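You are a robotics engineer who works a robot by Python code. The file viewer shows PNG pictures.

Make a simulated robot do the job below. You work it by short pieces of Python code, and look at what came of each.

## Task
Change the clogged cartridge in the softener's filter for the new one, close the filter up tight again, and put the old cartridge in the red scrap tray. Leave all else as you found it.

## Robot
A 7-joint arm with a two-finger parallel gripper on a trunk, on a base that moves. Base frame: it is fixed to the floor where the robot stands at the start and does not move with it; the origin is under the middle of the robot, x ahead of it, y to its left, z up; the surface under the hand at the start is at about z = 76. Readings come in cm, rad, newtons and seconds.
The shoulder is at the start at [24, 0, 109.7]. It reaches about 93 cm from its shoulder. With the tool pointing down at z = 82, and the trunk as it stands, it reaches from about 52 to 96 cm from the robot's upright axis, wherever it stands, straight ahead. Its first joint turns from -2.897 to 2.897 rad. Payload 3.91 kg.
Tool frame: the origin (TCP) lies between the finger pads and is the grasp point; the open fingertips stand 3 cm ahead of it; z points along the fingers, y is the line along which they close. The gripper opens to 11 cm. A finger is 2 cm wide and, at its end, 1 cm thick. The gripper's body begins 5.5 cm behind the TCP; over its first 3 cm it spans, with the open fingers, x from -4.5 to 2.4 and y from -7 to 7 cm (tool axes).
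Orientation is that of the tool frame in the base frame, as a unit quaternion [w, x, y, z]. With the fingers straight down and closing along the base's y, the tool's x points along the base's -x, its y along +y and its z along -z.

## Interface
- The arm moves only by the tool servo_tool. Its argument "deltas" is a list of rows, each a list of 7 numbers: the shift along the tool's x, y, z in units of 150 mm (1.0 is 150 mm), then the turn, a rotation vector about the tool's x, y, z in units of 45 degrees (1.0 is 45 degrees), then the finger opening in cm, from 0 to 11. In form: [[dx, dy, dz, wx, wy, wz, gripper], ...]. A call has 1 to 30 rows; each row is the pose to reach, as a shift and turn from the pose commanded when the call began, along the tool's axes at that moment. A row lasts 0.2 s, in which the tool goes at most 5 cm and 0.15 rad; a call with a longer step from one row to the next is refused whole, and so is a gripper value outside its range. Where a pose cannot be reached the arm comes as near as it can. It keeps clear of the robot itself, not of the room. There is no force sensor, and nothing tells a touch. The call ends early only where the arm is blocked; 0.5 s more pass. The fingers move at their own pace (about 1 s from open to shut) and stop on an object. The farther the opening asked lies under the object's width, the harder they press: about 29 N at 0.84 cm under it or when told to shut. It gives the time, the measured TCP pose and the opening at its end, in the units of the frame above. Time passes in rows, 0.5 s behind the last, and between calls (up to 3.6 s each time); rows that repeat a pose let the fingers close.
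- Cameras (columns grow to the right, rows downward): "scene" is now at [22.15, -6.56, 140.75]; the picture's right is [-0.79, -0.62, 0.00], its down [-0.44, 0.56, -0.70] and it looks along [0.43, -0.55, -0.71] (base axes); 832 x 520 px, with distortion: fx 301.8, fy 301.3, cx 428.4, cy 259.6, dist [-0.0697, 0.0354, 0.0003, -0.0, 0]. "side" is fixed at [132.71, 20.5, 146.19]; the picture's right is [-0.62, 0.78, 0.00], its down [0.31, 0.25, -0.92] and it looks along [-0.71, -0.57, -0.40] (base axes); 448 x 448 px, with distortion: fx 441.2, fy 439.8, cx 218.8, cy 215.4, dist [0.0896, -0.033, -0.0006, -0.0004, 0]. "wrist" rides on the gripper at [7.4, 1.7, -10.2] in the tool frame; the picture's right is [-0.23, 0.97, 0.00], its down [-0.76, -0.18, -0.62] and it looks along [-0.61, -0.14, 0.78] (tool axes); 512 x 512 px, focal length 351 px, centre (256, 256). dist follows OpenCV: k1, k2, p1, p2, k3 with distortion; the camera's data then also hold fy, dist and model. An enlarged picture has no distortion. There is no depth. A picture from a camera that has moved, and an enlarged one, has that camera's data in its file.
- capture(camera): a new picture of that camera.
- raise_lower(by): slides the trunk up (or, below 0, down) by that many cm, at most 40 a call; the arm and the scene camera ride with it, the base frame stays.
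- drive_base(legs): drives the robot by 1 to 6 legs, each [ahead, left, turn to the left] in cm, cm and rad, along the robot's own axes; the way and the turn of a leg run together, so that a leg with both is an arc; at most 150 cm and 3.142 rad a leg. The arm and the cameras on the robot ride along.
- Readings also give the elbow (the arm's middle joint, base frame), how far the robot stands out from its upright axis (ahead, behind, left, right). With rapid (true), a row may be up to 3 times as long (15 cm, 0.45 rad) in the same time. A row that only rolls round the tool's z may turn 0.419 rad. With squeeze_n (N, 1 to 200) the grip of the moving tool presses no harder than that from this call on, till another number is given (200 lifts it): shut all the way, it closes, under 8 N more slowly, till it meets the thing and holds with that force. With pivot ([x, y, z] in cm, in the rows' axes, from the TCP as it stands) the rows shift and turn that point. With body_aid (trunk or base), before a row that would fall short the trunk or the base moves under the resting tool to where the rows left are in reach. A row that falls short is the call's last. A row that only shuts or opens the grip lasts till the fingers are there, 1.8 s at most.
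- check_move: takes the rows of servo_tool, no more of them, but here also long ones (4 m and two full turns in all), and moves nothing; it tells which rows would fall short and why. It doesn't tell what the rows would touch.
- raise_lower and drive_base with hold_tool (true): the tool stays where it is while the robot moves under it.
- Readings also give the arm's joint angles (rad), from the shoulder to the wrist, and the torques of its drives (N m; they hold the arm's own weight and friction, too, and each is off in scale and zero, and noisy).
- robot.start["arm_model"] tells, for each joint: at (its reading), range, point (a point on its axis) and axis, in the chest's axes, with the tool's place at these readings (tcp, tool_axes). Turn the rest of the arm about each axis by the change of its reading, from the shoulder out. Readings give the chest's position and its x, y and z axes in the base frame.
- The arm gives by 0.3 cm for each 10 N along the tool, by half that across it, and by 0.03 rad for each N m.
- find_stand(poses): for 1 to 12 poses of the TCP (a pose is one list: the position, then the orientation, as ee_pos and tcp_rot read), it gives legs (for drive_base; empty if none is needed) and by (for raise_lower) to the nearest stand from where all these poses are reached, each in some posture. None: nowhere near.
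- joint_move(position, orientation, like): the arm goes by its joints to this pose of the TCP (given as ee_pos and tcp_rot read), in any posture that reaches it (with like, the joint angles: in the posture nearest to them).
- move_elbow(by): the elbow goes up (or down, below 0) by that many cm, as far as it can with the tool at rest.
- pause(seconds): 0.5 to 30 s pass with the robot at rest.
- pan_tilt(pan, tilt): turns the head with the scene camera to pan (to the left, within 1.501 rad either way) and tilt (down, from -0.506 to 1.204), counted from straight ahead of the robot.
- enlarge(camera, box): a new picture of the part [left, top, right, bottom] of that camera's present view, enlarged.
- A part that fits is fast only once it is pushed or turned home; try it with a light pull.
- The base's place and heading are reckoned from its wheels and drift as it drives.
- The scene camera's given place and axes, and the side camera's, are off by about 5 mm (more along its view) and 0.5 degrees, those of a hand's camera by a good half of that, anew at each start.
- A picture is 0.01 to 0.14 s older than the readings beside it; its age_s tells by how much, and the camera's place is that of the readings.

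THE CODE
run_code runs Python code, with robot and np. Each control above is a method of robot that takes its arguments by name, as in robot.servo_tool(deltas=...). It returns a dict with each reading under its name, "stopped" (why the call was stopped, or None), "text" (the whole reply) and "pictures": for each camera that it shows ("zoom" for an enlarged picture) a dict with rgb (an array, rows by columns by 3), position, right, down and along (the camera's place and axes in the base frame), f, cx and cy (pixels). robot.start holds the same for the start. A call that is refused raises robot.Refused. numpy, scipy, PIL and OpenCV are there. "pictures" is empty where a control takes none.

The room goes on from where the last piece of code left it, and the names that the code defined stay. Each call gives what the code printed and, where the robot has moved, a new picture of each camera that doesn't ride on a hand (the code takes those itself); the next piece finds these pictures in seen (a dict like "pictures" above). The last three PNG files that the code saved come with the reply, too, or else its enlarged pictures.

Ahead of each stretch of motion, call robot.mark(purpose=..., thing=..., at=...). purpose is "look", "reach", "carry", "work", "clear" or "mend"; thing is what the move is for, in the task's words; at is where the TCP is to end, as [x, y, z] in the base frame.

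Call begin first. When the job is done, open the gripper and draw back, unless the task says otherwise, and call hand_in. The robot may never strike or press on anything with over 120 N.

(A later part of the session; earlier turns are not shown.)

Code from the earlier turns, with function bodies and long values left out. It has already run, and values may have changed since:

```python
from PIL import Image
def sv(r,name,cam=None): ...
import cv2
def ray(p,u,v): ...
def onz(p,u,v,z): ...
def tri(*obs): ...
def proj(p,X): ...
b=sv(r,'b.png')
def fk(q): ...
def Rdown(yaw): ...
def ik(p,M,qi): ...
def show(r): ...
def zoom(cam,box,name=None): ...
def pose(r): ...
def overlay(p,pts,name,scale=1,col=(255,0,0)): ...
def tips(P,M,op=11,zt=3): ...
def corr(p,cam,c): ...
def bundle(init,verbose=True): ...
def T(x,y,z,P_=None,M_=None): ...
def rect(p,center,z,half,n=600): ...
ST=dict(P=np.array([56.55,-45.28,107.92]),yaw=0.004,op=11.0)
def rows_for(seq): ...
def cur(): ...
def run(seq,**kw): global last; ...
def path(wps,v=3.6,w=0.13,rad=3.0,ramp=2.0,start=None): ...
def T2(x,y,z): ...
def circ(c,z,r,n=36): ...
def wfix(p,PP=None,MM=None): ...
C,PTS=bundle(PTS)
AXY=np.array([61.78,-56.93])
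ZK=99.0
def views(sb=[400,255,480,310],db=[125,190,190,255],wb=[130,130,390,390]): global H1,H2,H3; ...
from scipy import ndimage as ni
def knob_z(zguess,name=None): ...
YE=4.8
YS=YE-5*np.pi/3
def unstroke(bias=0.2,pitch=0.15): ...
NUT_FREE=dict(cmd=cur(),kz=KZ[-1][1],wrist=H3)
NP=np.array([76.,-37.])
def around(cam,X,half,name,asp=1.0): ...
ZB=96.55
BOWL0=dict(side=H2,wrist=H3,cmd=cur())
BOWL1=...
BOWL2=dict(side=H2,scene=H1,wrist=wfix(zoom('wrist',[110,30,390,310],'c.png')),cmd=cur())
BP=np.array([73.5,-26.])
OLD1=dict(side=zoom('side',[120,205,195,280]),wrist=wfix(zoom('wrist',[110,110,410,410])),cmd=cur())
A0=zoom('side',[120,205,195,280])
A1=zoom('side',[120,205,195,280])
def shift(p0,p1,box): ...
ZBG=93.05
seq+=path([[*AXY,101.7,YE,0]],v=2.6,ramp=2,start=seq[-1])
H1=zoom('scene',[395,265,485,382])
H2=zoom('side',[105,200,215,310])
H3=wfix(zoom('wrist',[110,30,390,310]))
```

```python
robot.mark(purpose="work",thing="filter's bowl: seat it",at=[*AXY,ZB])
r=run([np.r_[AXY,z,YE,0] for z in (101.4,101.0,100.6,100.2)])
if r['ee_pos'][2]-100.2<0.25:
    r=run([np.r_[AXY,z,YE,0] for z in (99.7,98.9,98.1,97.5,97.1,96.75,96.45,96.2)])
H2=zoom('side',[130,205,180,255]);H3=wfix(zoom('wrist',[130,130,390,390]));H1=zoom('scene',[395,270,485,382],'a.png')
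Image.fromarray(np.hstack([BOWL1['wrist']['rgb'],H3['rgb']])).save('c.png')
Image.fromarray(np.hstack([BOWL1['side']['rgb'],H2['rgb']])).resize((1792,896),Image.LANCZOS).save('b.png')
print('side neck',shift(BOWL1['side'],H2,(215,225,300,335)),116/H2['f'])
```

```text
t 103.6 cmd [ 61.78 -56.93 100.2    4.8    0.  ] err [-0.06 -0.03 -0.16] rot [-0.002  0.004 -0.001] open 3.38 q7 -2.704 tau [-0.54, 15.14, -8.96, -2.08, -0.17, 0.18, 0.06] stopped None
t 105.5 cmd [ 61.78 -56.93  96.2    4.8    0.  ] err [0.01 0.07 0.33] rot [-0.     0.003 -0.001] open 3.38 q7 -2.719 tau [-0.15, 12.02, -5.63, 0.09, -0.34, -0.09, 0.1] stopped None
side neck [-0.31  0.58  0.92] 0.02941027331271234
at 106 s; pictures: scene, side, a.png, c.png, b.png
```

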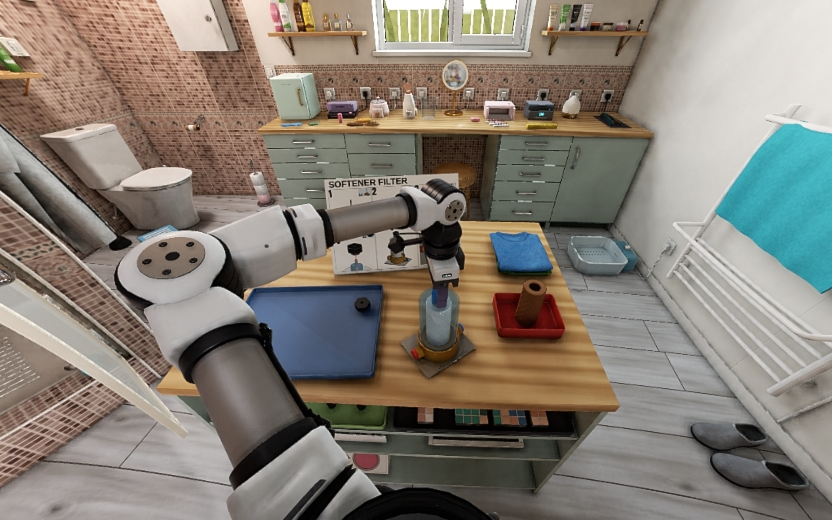

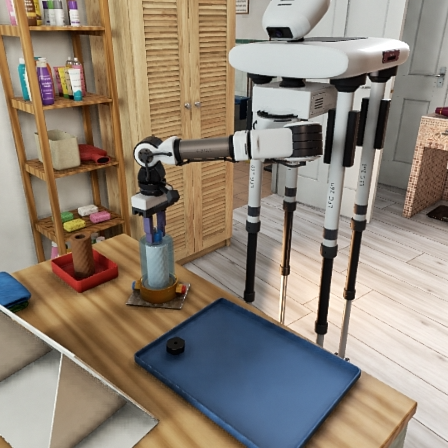

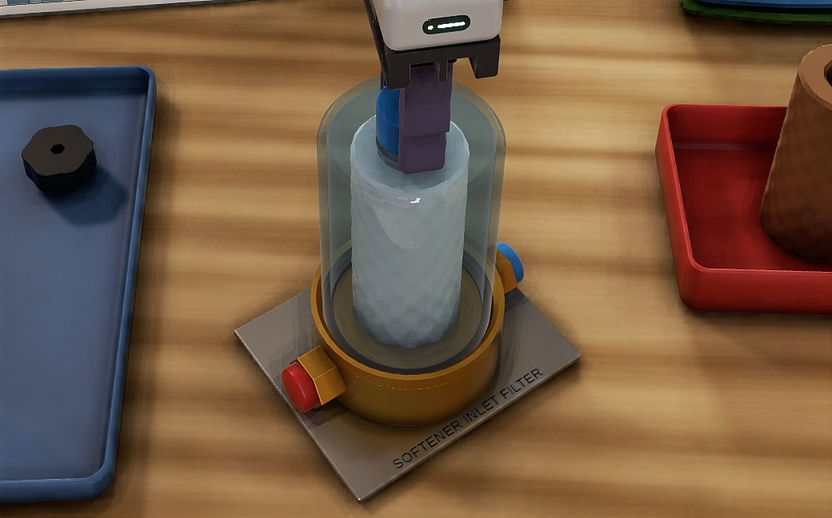

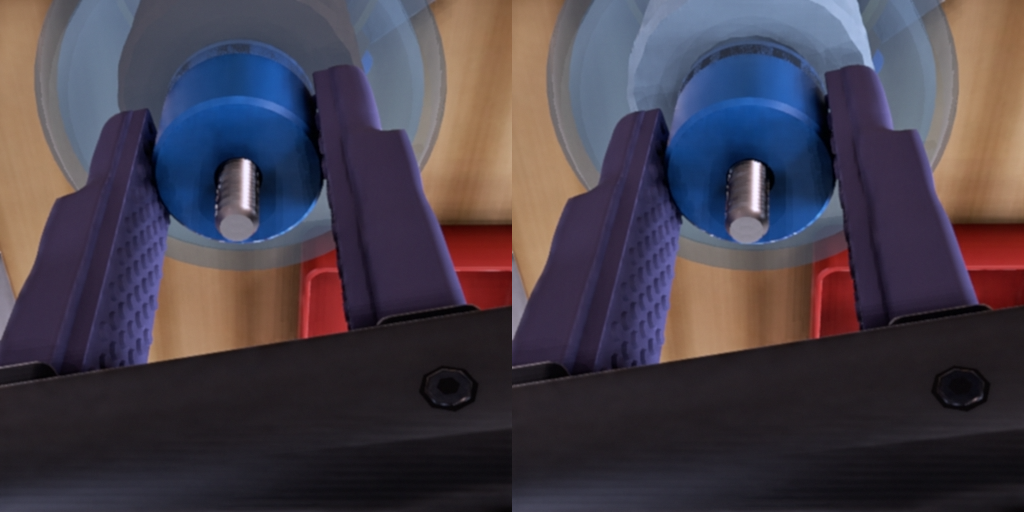

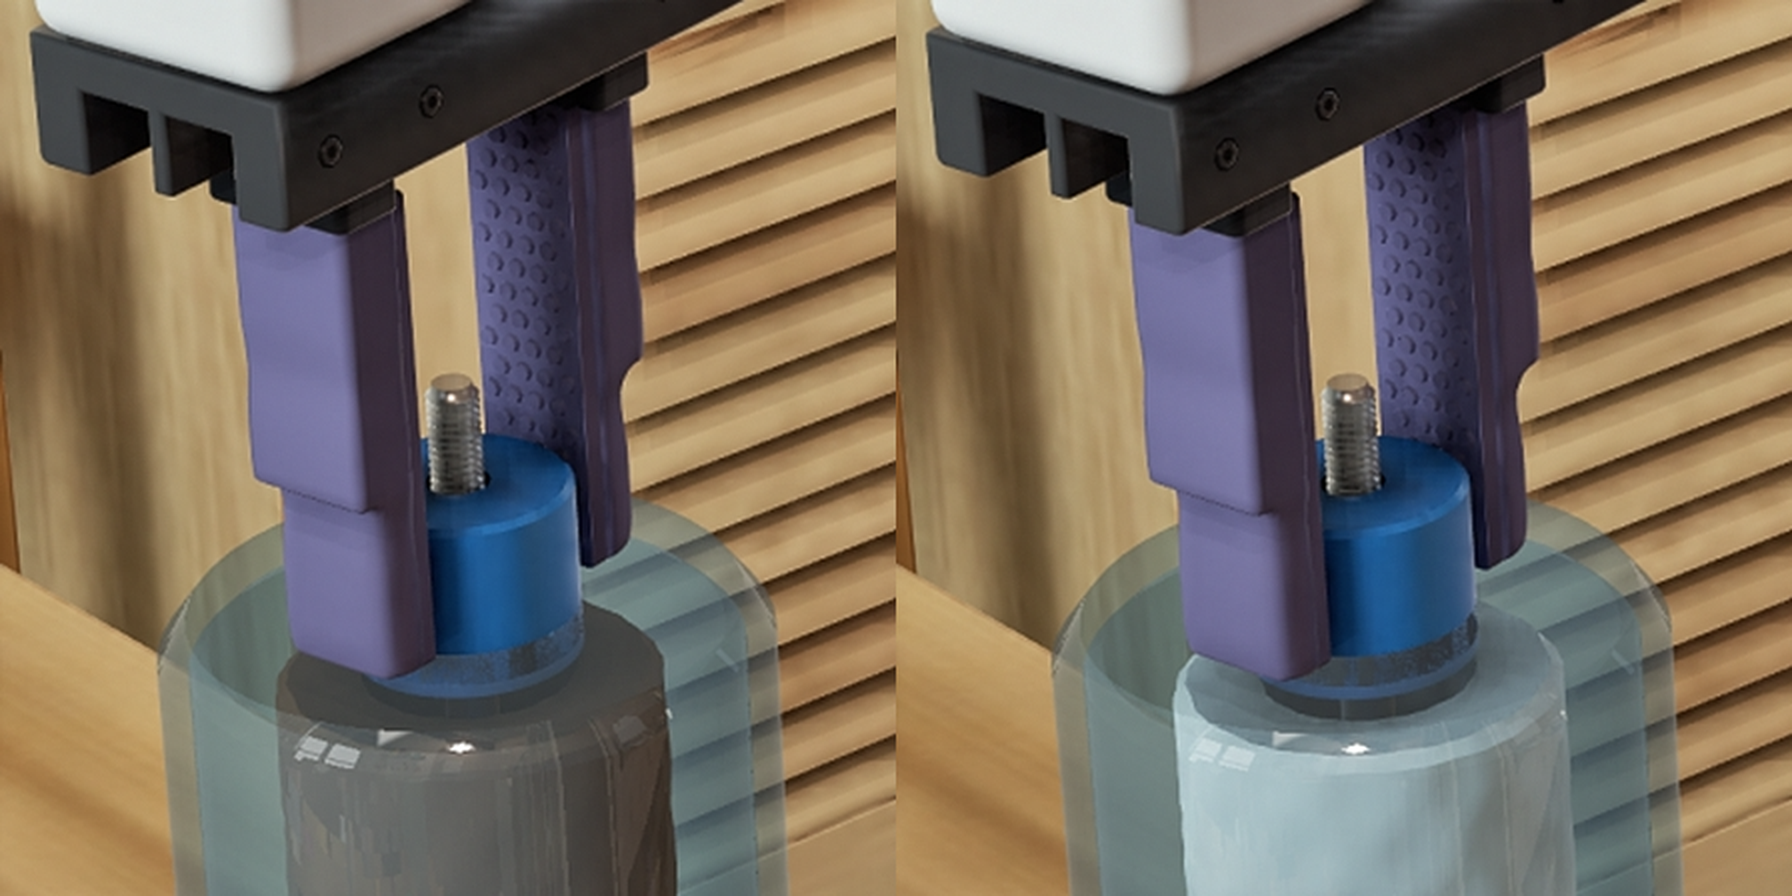

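```python
robot.mark(purpose="clear",thing="filter's bowl",at=[*AXY,103])
run([np.r_[AXY,96.5,YE,0],np.r_[AXY,96.55,YE,5.2]])
ZNG=79.87
robot.mark(purpose="reach",thing="filter's nut",at=[*NP,ZNG])
seq=path([[*AXY,104.5,YE,5.4],[74,-40,101,YE,5.6],[*NP,92,YE,5.6],[*NP,ZNG+1.0,YE,5.6]],v=4.2,rad=3.5,ramp=2)
seq+=[np.r_[NP,ZNG+0.3,YE,5.6],np.r_[NP,ZNG,YE,5.6]]
r=run(seq)
H3=wfix(zoom('wrist',[130,130,390,390]))
Image.fromarray(np.hstack([NUT_FREE['wrist']['rgb'],H3['rgb']])).save('c.png')
print(shift(NUT_FREE['wrist'],H3,(205,145,275,210)))
```

```text
t 106.4 cmd [ 61.78 -56.93  96.55   4.8    5.2 ] err [ 0.01  0.07 -0.03] rot [-0.002  0.004 -0.001] open 5.28 q7 -2.719 tau [-0.68, 14.77, -7.95, -1.5, -0.22, 0.2, 0.06] stopped None
t 109.9 cmd [ 76.   -37.    79.87   4.8    5.6 ] err [-0.11 -0.07  0.03] rot [-0.001  0.001  0.   ] open 5.59 q7 -2.075 tau [-0.9, 19.92, -6.85, 0.33, -0.17, 0.13, 0.03] stopped None
[2.8  2.34 0.91]
at 110 s; pictures: scene, side, c.png
```

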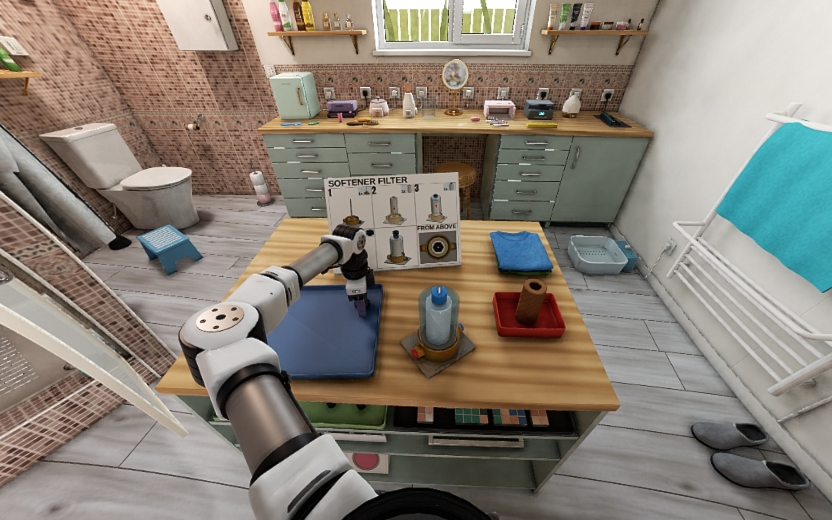

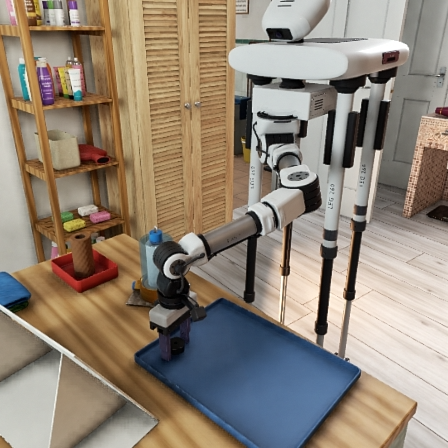

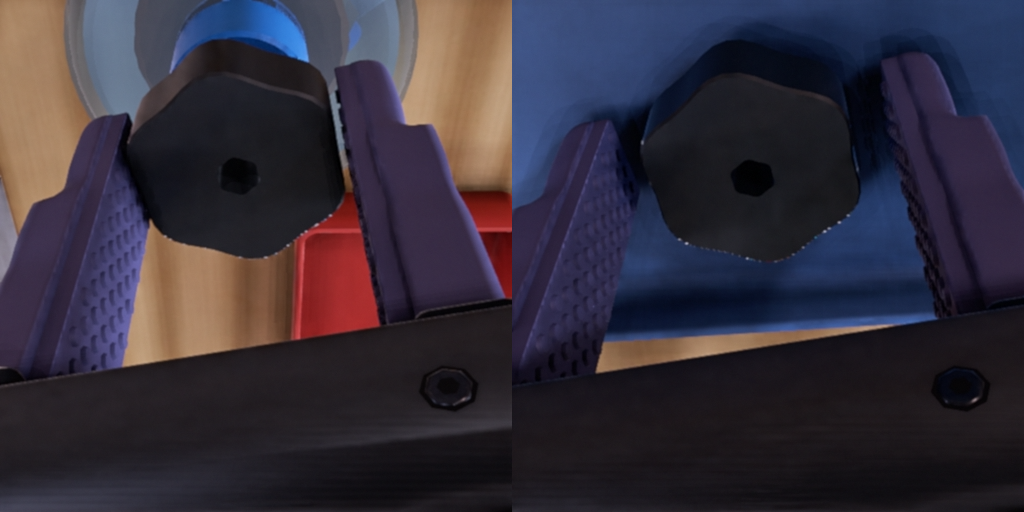

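```python
robot.mark(purpose="carry",thing="filter's nut",at=[*AXY,101.1])
run([np.r_[NP,ZNG,YE,0]])
seq=path([[*NP,91,YE,0],[72,-44,103,YE,0],[*AXY,104.5,YE,0],[*AXY,101.1,YE,0]],v=4.0,rad=3.0,ramp=2.5)
r=run(seq)
print(knob_z(99.9,'b.png'))
H3=wfix(zoom('wrist',[130,130,390,390]));H1=zoom('scene',[400,255,480,310],'a.png')
Image.fromarray(np.hstack([NUT_FREE['wrist']['rgb'],H3['rgb']])).save('c.png')
print(shift(NUT_FREE['wrist'],H3,(205,145,275,210)))
```

```text
t 111.3 cmd [ 76.   -37.    79.87   4.8    0.  ] err [-0.11 -0.06  0.04] rot [-0.001  0.001  0.   ] open 4.24 q7 -2.075 tau [-0.3, 20.12, -7.86, 0.38, -0.16, 0.21, 0.02] stopped None
t 114.5 cmd [ 61.78 -56.93 101.1    4.8    0.  ] err [-0.13 -0.09 -0.13] rot [-0.001  0.001  0.   ] open 4.24 q7 -2.704 tau [-0.43, 14.37, -7.99, -1.68, -0.12, 0.27, 0.15] stopped None
(np.float64(100.043), np.float64(-0.032), 399)
[-0.17  3.1   0.92]
at 115 s; pictures: scene, side, b.png, a.png, c.png
```

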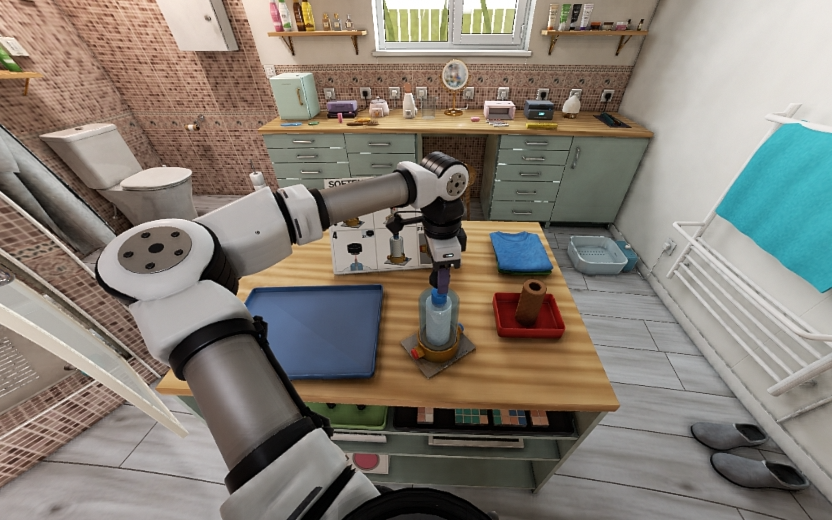

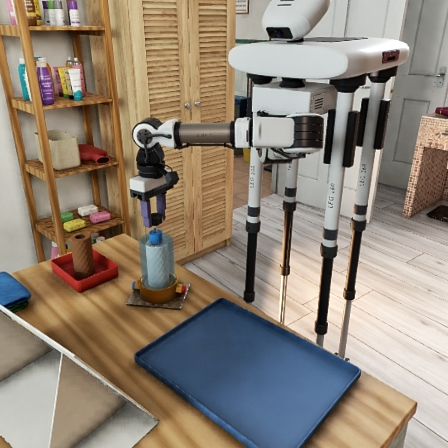

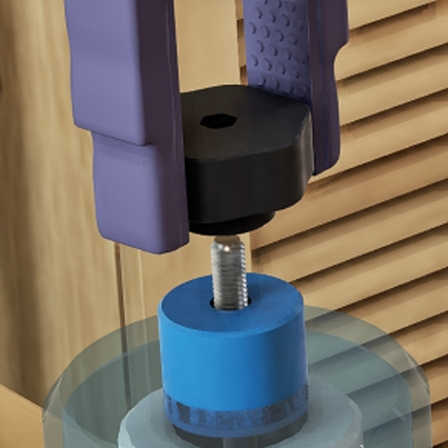

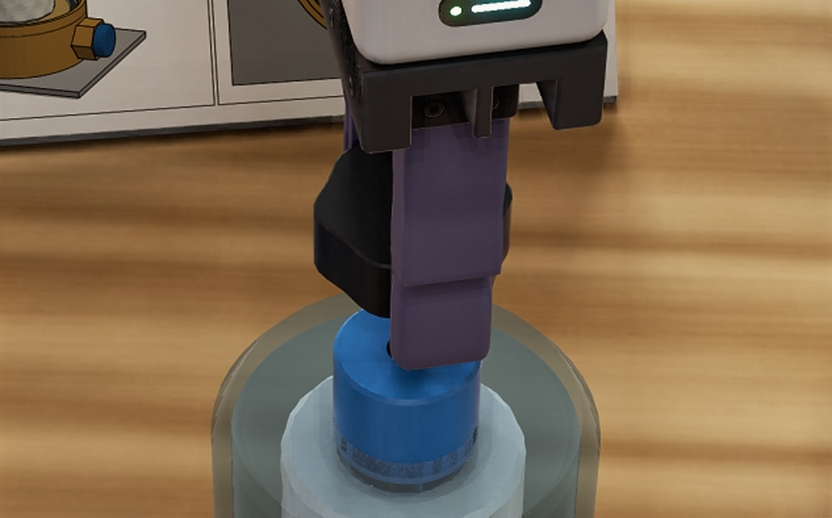

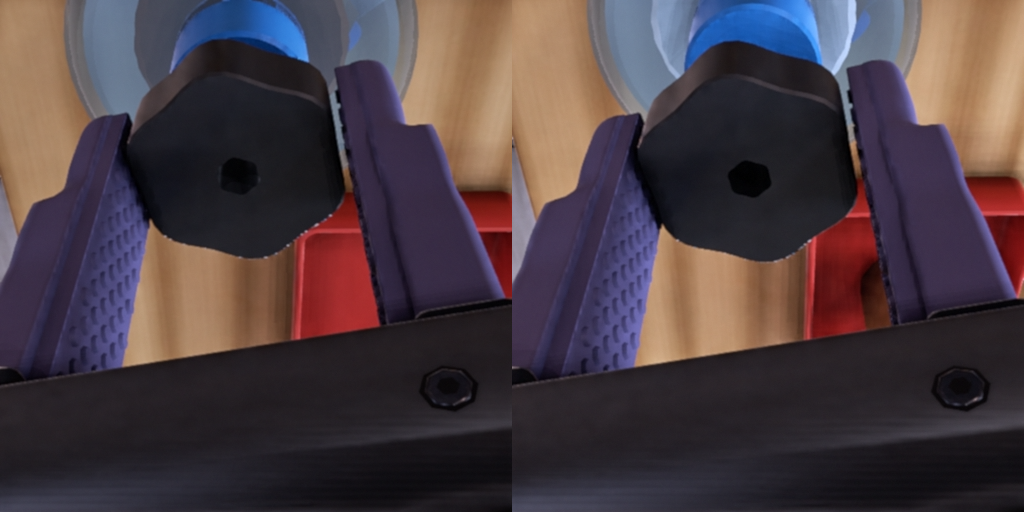

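```python
robot.mark(purpose="work",thing="filter's nut: screw on",at=[*AXY,99.1])
r=run([np.r_[AXY,z,YE,0] for z in (100.8,100.4,100.0,99.65,99.4,99.2)])
k0=knob_z(98.35,'a.png');print(k0)
if k0[0]<98.5:
    r=run(path([[*AXY,99.2-0.11,YS,0]],w=0.36,ramp=2.5))
    k1=knob_z(98.25,'b.png');print(k1)
    H3=wfix(zoom('wrist',[130,130,390,390],'c.png'))
```

```text
t 115.9 cmd [ 61.78 -56.93  99.2    4.8    0.  ] err [-0.1  -0.13  0.03] rot [-0.001  0.001  0.   ] open 4.24 q7 -2.71 tau [0.11, 14.04, -6.39, -1.63, -0.33, 0.6, 0.16] stopped None
(np.float64(98.341), np.float64(0.009), 395)
t 119.9 cmd [ 61.78 -56.93  99.09  -0.44   0.  ] err [ 0.1  -0.05  0.08] rot [-0.002  0.    -0.002] open 4.24 q7 2.471 tau [-0.39, 13.21, -6.81, 0.07, -0.01, 0.51, 0.03] stopped None
(np.float64(98.242), np.float64(-0.442), 277)
at 120 s; pictures: scene, side, a.png, b.png, c.png
```

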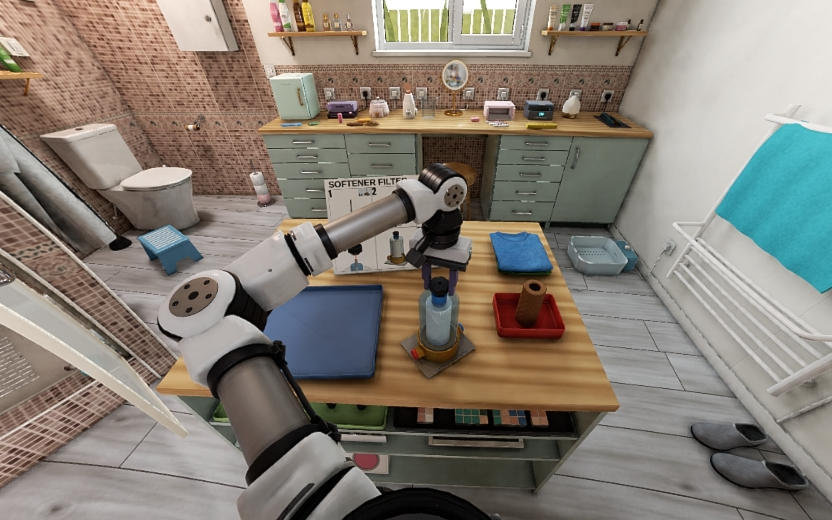

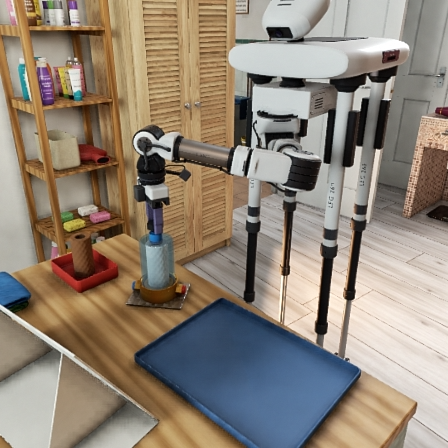

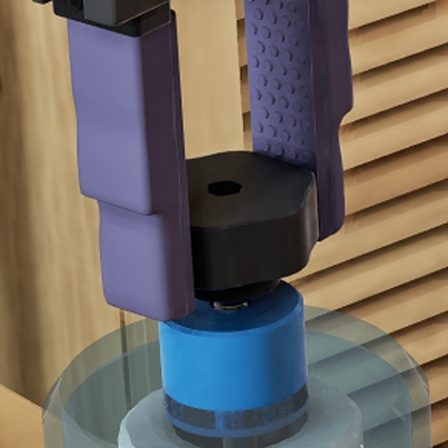

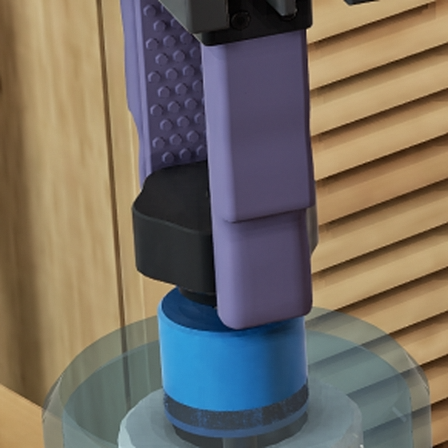

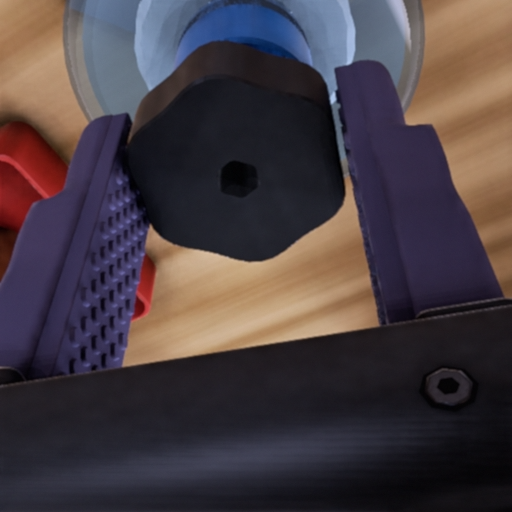

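```python
KS=[98.341]
def regrip(zk):
    z=ZK+(zk-97.8)
    robot.mark(purpose="work",thing="filter's nut: regrip and screw on",at=[*AXY,z])
    s=cur();s[4]=5.4;s[2]=z
    run([s]+path([[*AXY,z,YE,5.4]],w=0.41,ramp=1.5,start=s)+[np.r_[AXY,z,YE,0.]])
    k=knob_z(zk);print('knob',k,'drop',round(KS[-1]-k[0],3));KS.append(k[0]);return z
for i in range(3):
    z=regrip(KS[-1]-0.104)
    if KS[-2]-KS[-1]<0.05: print('not caught');break
    run(path([[*AXY,z-0.104-0.05,YS,0]],w=0.41,ramp=2))
H3=wfix(zoom('wrist',[130,130,390,390],'c.png'));H2=zoom('side',[135,205,175,245],'b.png')
```

```text
t 124.6 cmd [ 61.78 -56.93  99.44   4.8    0.  ] err [ 0.    0.15 -0.1 ] rot [ 0.    -0.003 -0.001] open 4.28 q7 -2.691 tau [0.25, 14.7, -7.9, -2.14, -0.23, 0.28, 0.08] stopped None
knob (np.float64(98.237), np.float64(-0.004), 396) drop 0.104
t 128.0 cmd [ 61.78 -56.93  99.28  -0.44   0.  ] err [-0.17  0.05 -0.04] rot [ 0.002 -0.    -0.004] open 4.28 q7 2.478 tau [-1.14, 14.43, -7.33, -0.09, 0.01, 0.41, 0.09] stopped None
t 133.3 cmd [ 61.78 -56.93  99.33   4.8    0.  ] err [-0.15  0.09 -0.1 ] rot [-0.003 -0.    -0.001] open 4.26 q7 -2.697 tau [-0.41, 14.58, -8.21, -1.81, -0.26, 0.31, 0.06] stopped None
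knob (np.float64(98.134), np.float64(-0.003), 400) drop 0.103
t 136.8 cmd [ 61.78 -56.93  99.18  -0.44   0.  ] err [-0.06  0.11  0.01] rot [ 0.     0.    -0.004] open 4.26 q7 2.478 tau [-0.41, 14.95, -8.57, -1.6, 0.44, 0.07, 0.2] stopped None
t 142.0 cmd [ 61.78 -56.93  99.23   4.8    0.  ] err [-0.01  0.08 -0.05] rot [ 0.001  0.001 -0.001] open 4.25 q7 -2.705 tau [-0.17, 14.37, -7.93, -1.48, -0.11, 0.25, 0.1] stopped None
knob (np.float64(98.031), np.float64(-0.0), 392) drop 0.103
t 145.4 cmd [ 61.78 -56.93  99.08  -0.44   0.  ] err [-0.03  0.01  0.  ] rot [0. 0. 0.] open 4.25 q7 2.473 tau [-0.26, 15.22, -8.38, -0.68, -0.05, 0.26, 0.17] stopped None
at 145 s; pictures: scene, side, c.png, b.png
```

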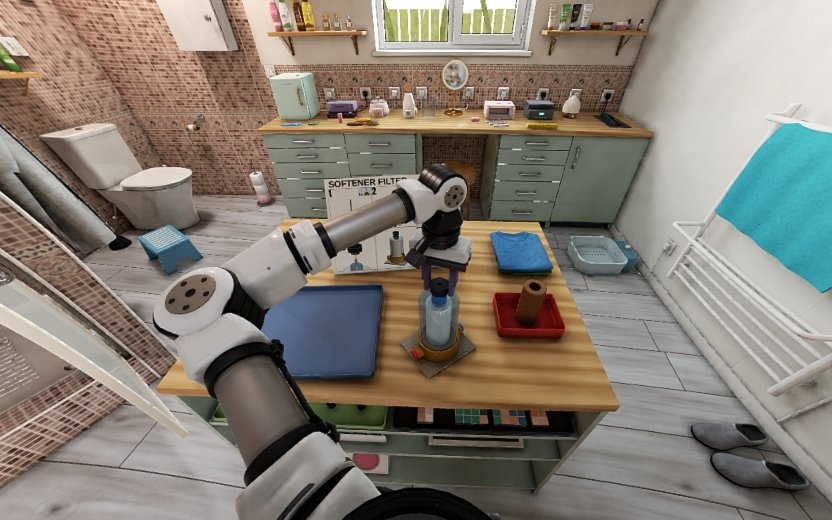

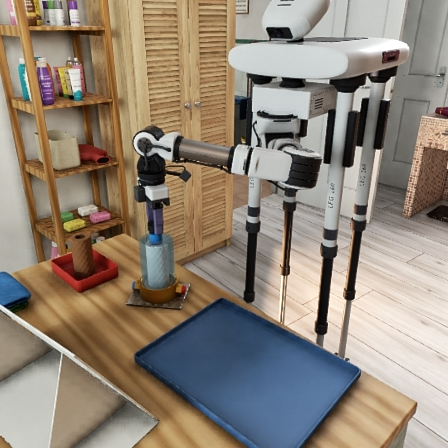

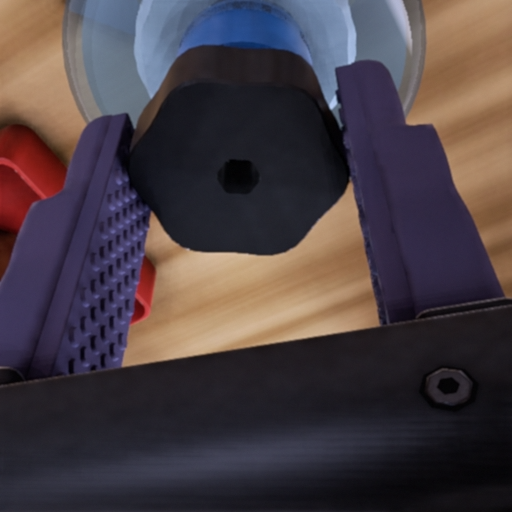

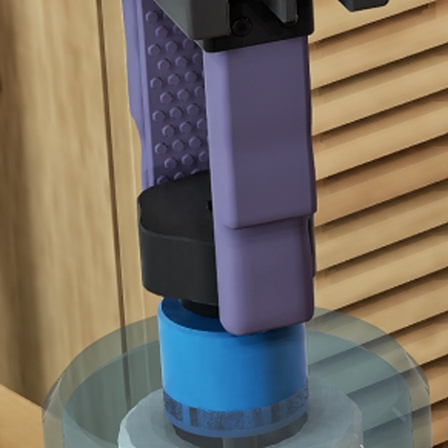

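```python
def regrip(zk):
    z=ZK+(zk-97.8)
    robot.mark(purpose="work",thing="filter's nut: regrip and screw on",at=[*AXY,z])
    s=cur();s[4]=5.4
    run([s]+path([[*AXY,z,YE,5.4]],w=0.41,ramp=1.5,start=s)+[np.r_[AXY,z,YE,0.]])
    k=knob_z(zk,'b.png');print('knob',k,'drop',round(KS[-1]-k[0],3));KS.append(k[0]);return z
Hprev=H3
z=regrip(KS[-1]-0.104)
H3=wfix(zoom('wrist',[130,130,390,390],'c.png'))
```

```text
t 150.5 cmd [ 61.78 -56.93  99.13   4.8    0.  ] err [-0.04 -0.03 -0.03] rot [ 0.003 -0.003  0.002] open 4.26 q7 -2.693 tau [-0.4, 15.1, -7.8, -2.06, -0.18, 0.34, 0.05] stopped None
knob (np.float64(97.923), np.float64(-0.007), 396) drop 0.108
at 151 s; pictures: scene, side, b.png, c.png
```

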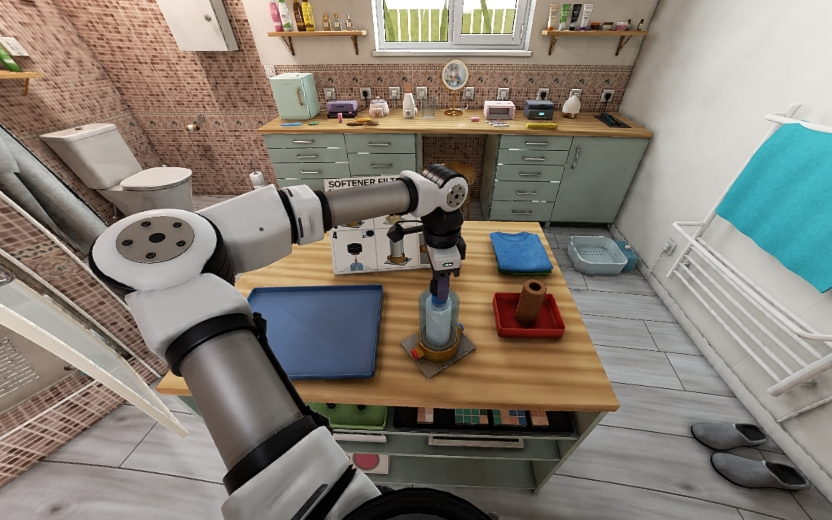

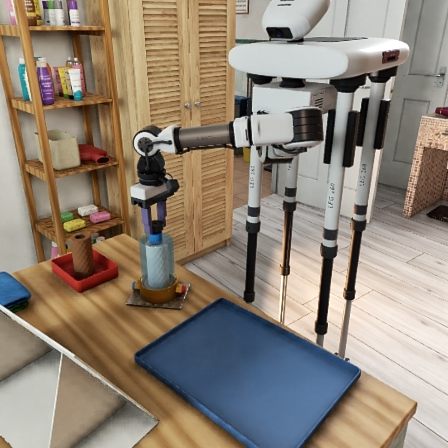

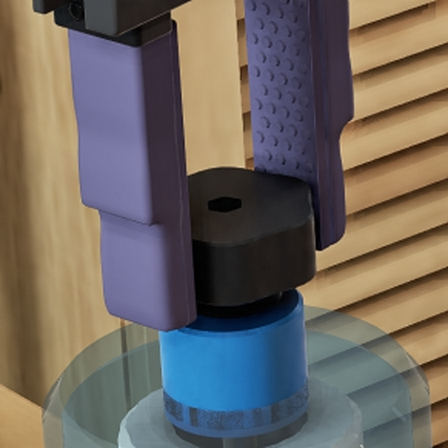

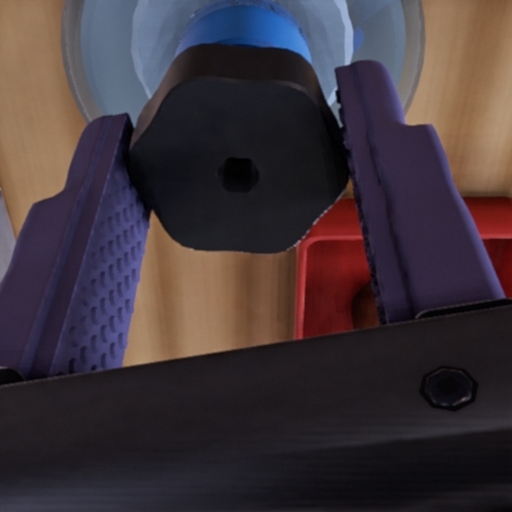

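```python
def knob_ang(p):
    q=corr(p,'wrist',C);Mh=Rdown(ST['yaw'])
    # ring samples on the knob's top, in hand axes
    ctr=onz(q,238,175,ST['P'][2]-1.2);out=[]
    g=p['rgb'].astype(np.float32).mean(2);th=np.linspace(0,2*np.pi,120,endpoint=False);val=[]
    for t in th:
        d=Mh@np.array([np.cos(t),np.sin(t),0]);val.append(np.mean([ni.map_coordinates(g,proj(q,ctr+d*rr)[::-1,None],order=1)[0] for rr in (0.36,0.39,0.42,0.45)]))
    f=np.sum(np.array(val)*np.exp(-6j*th));return round(float(-np.angle(-f)/6),3),round(float(abs(f))/120,2)
print('in hand',knob_ang(H3))
robot.mark(purpose="work",thing="filter's nut: tighten",at=[*AXY,99.0])
r=run(path([[*AXY,99.02,0.7,0]],w=0.38,ramp=3))
H4=wfix(zoom('wrist',[130,130,390,390]));print('in hand',knob_ang(H4),knob_z(97.84,'b.png'))
Image.fromarray(np.hstack([H3['rgb'],H4['rgb']])).save('c.png')
```

```text
in hand (-0.203, 1.28)
t 153.7 cmd [ 61.78 -56.93  99.02   0.7    0.  ] err [-0.02  0.11  0.01] rot [0.002 0.001 0.002] open 4.26 q7 1.337 tau [-0.8, 15.5, -8.55, -0.11, -0.21, 0.21, 0.11] stopped None
in hand (-0.211, 3.26) (np.float64(97.838), np.float64(-0.021), 375)
at 154 s; pictures: scene, side, b.png, c.png
```

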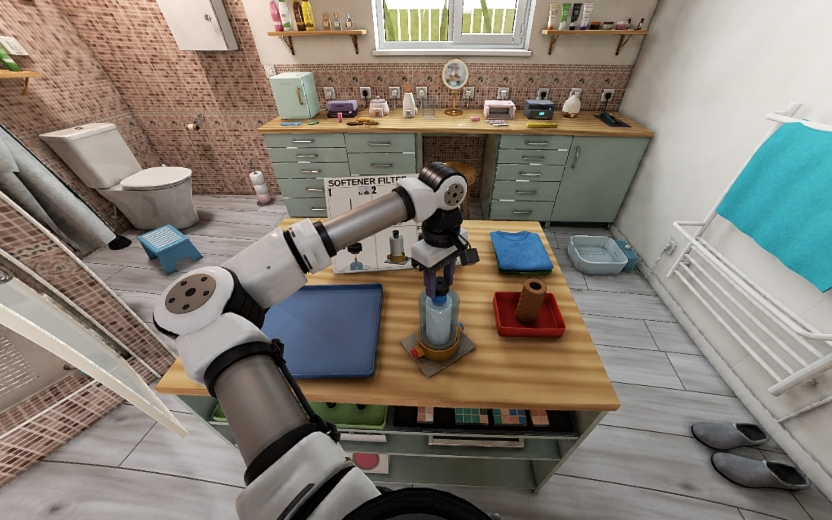

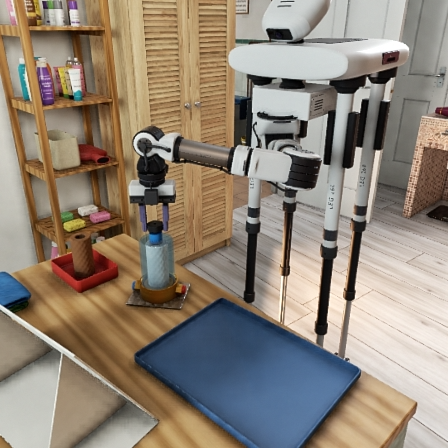

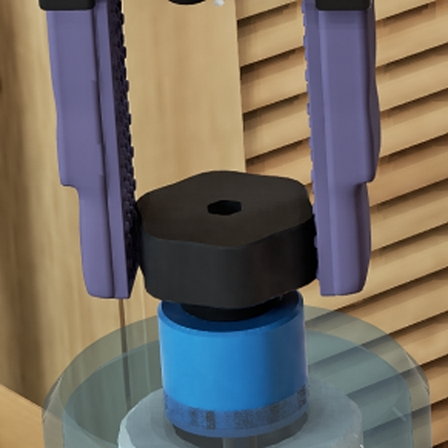

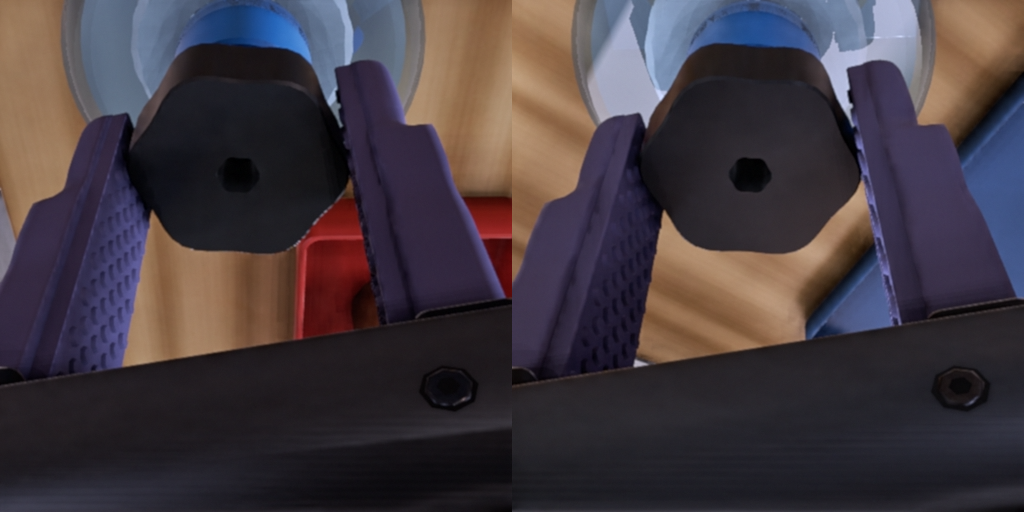

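```python
a0=knob_ang(H4)[0]
for y in (0.35,0.0,-0.35,-0.7):
    r=run(path([[*AXY,99.0,y,0]],w=0.14,ramp=1))
    H5=wfix(zoom('wrist',[130,130,390,390]));an=knob_ang(H5);print('in hand',an)
    if r['joint torques'][6]>0.35 or abs(an[0]-a0)>0.05 or r['stopped']: break
Image.fromarray(np.hstack([H4['rgb'],H5['rgb']])).save('c.png');print(knob_z(97.82,'b.png'))
```

```text
t 154.7 cmd [ 61.78 -56.93  99.     0.35   0.  ] err [-0.02  0.1   0.02] rot [-0.     0.002  0.006] open 4.26 q7 1.681 tau [-0.78, 14.67, -8.58, -0.29, -0.2, 0.3, 0.28] stopped None
in hand (-0.236, 2.63)
t 155.9 cmd [ 61.78 -56.93  99.     0.     0.  ] err [-0.01  0.08  0.02] rot [0.    0.    0.016] open 4.26 q7 2.025 tau [-0.59, 14.09, -8.11, 0.37, -0.21, 0.06, 0.54] stopped None
in hand (-0.212, 2.34)
(np.float64(97.832), np.float64(-0.016), 385)
at 156 s; pictures: scene, side, c.png, b.png
```

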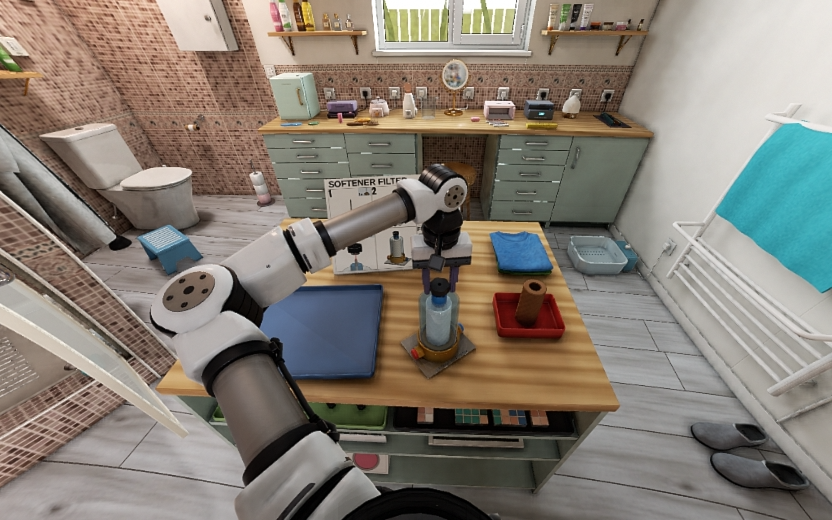

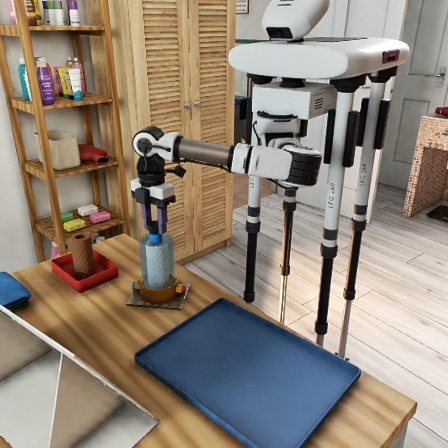

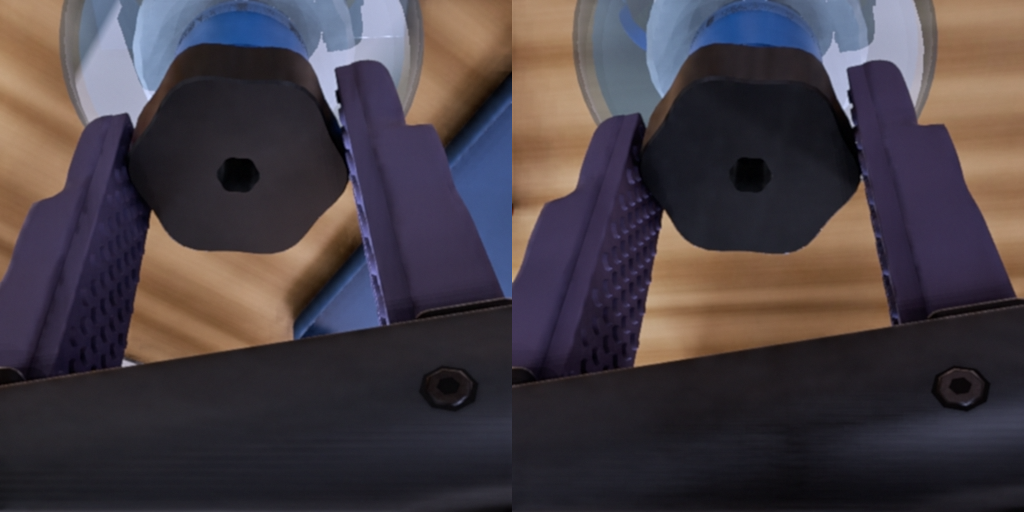

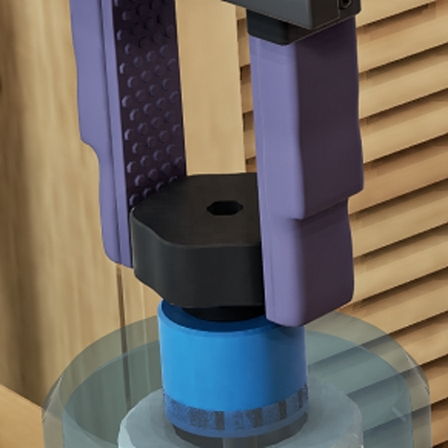

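```python
r=run(path([[*AXY,99.0,-0.4,0]],w=0.12,ramp=1))
H6=wfix(zoom('wrist',[130,130,390,390]));print('in hand',knob_ang(H6))
Image.fromarray(np.hstack([H5['rgb'],H6['rgb']])).save('c.png');H1=zoom('scene',[395,270,485,382],'a.png')
```

```text
t 157.1 cmd [ 61.78 -56.93  99.    -0.4    0.  ] err [0.02 0.06 0.02] rot [0.004 0.001 0.028] open 4.25 q7 2.412 tau [0.65, 14.86, -8.04, 0.33, -0.12, 0.43, 0.91] stopped None
in hand (-0.414, 1.35)
at 157 s; pictures: scene, side, c.png, a.png
```

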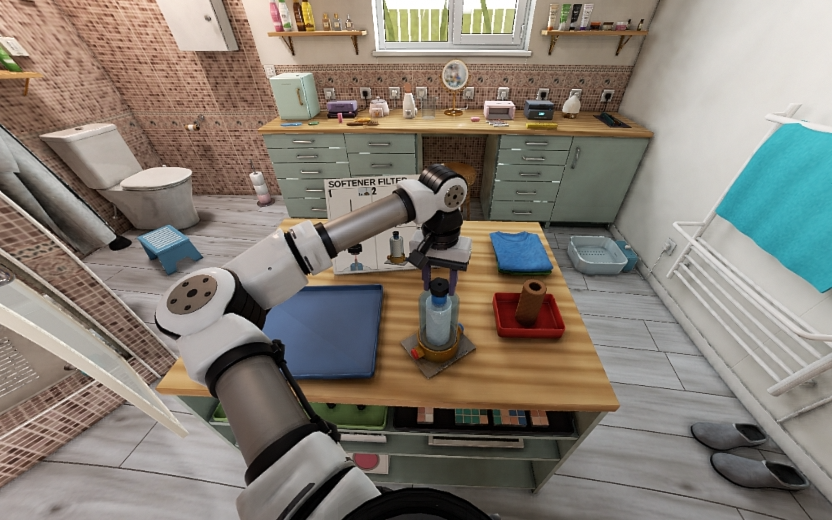

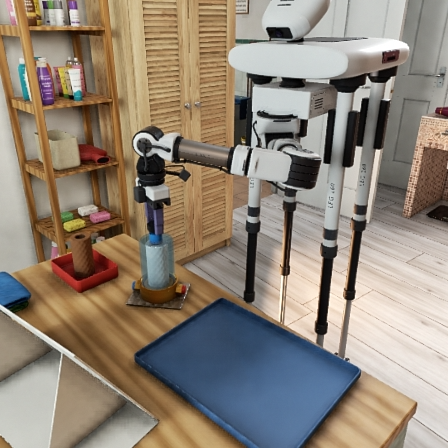

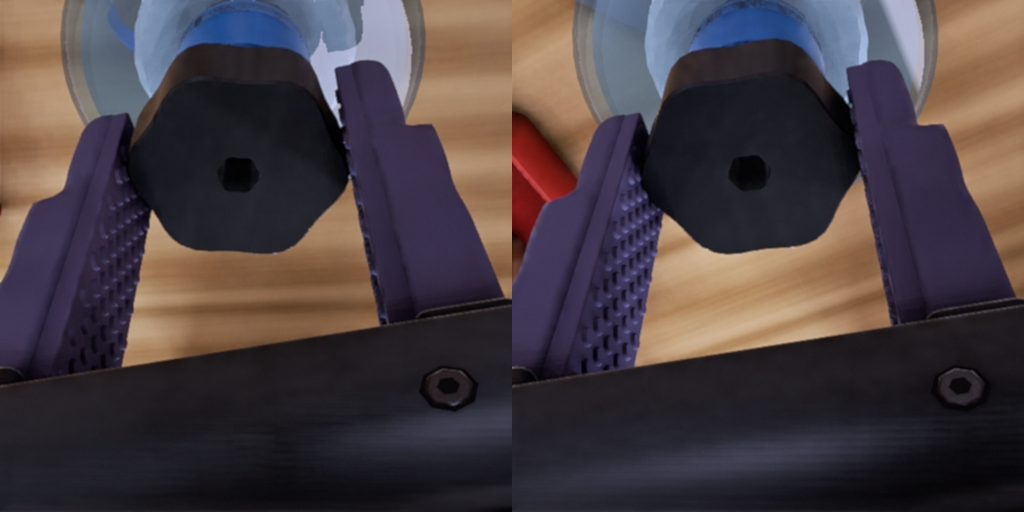

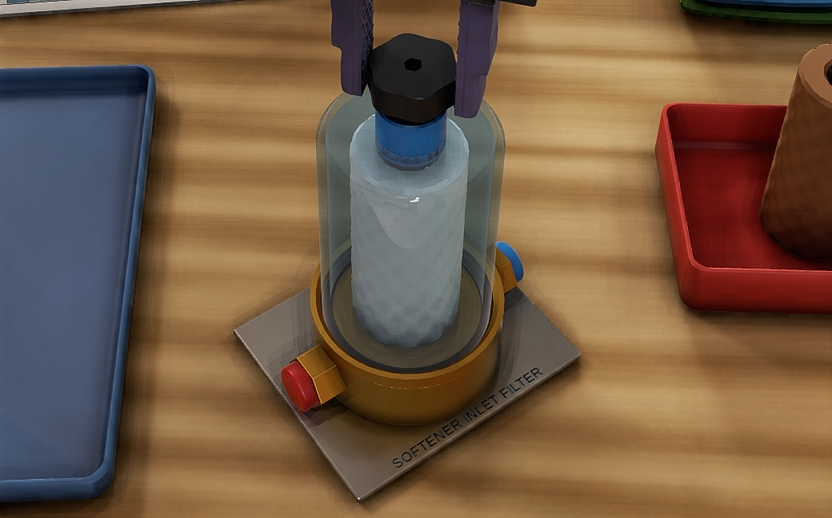

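```python
robot.mark(purpose="clear",thing="filter's nut",at=[57,-52,112])
s=cur();s[4]=7.0
r=run([s]+path([[*AXY,106,-0.4,9.5],[57,-52,112,-0.3,11]],v=3.5,start=s))
E1=zoom('side',[125,212,190,277]);E2=zoom('side',[110,205,210,320])
Image.fromarray(np.hstack([b['rgb'],E1['rgb']])).resize((1792,896),Image.LANCZOS).save('a.png')
print(knob_z(97.82),'socket',shift(b,E1,(190,68,224,92)),'neck',shift(b,E1,(165,150,262,225)))
zoom('scene',[300,255,580,395],'b.png');zoom('side',[30,200,260,330],'c.png');
```

```text
t 159.6 cmd [ 57.  -52.  112.   -0.3  11. ] err [-0.14  0.13  0.05] rot [-0.001 -0.006 -0.005] open 10.85 q7 2.395 tau [0.04, 12.89, -7.18, -2.35, -0.14, 0.26, 0.15] stopped None
(np.float64(97.833), np.float64(-0.013), 390) socket [-0.05  0.09  0.99] neck [0.03 0.55 0.86]
at 160 s; pictures: scene, side, a.png, b.png, c.png
```

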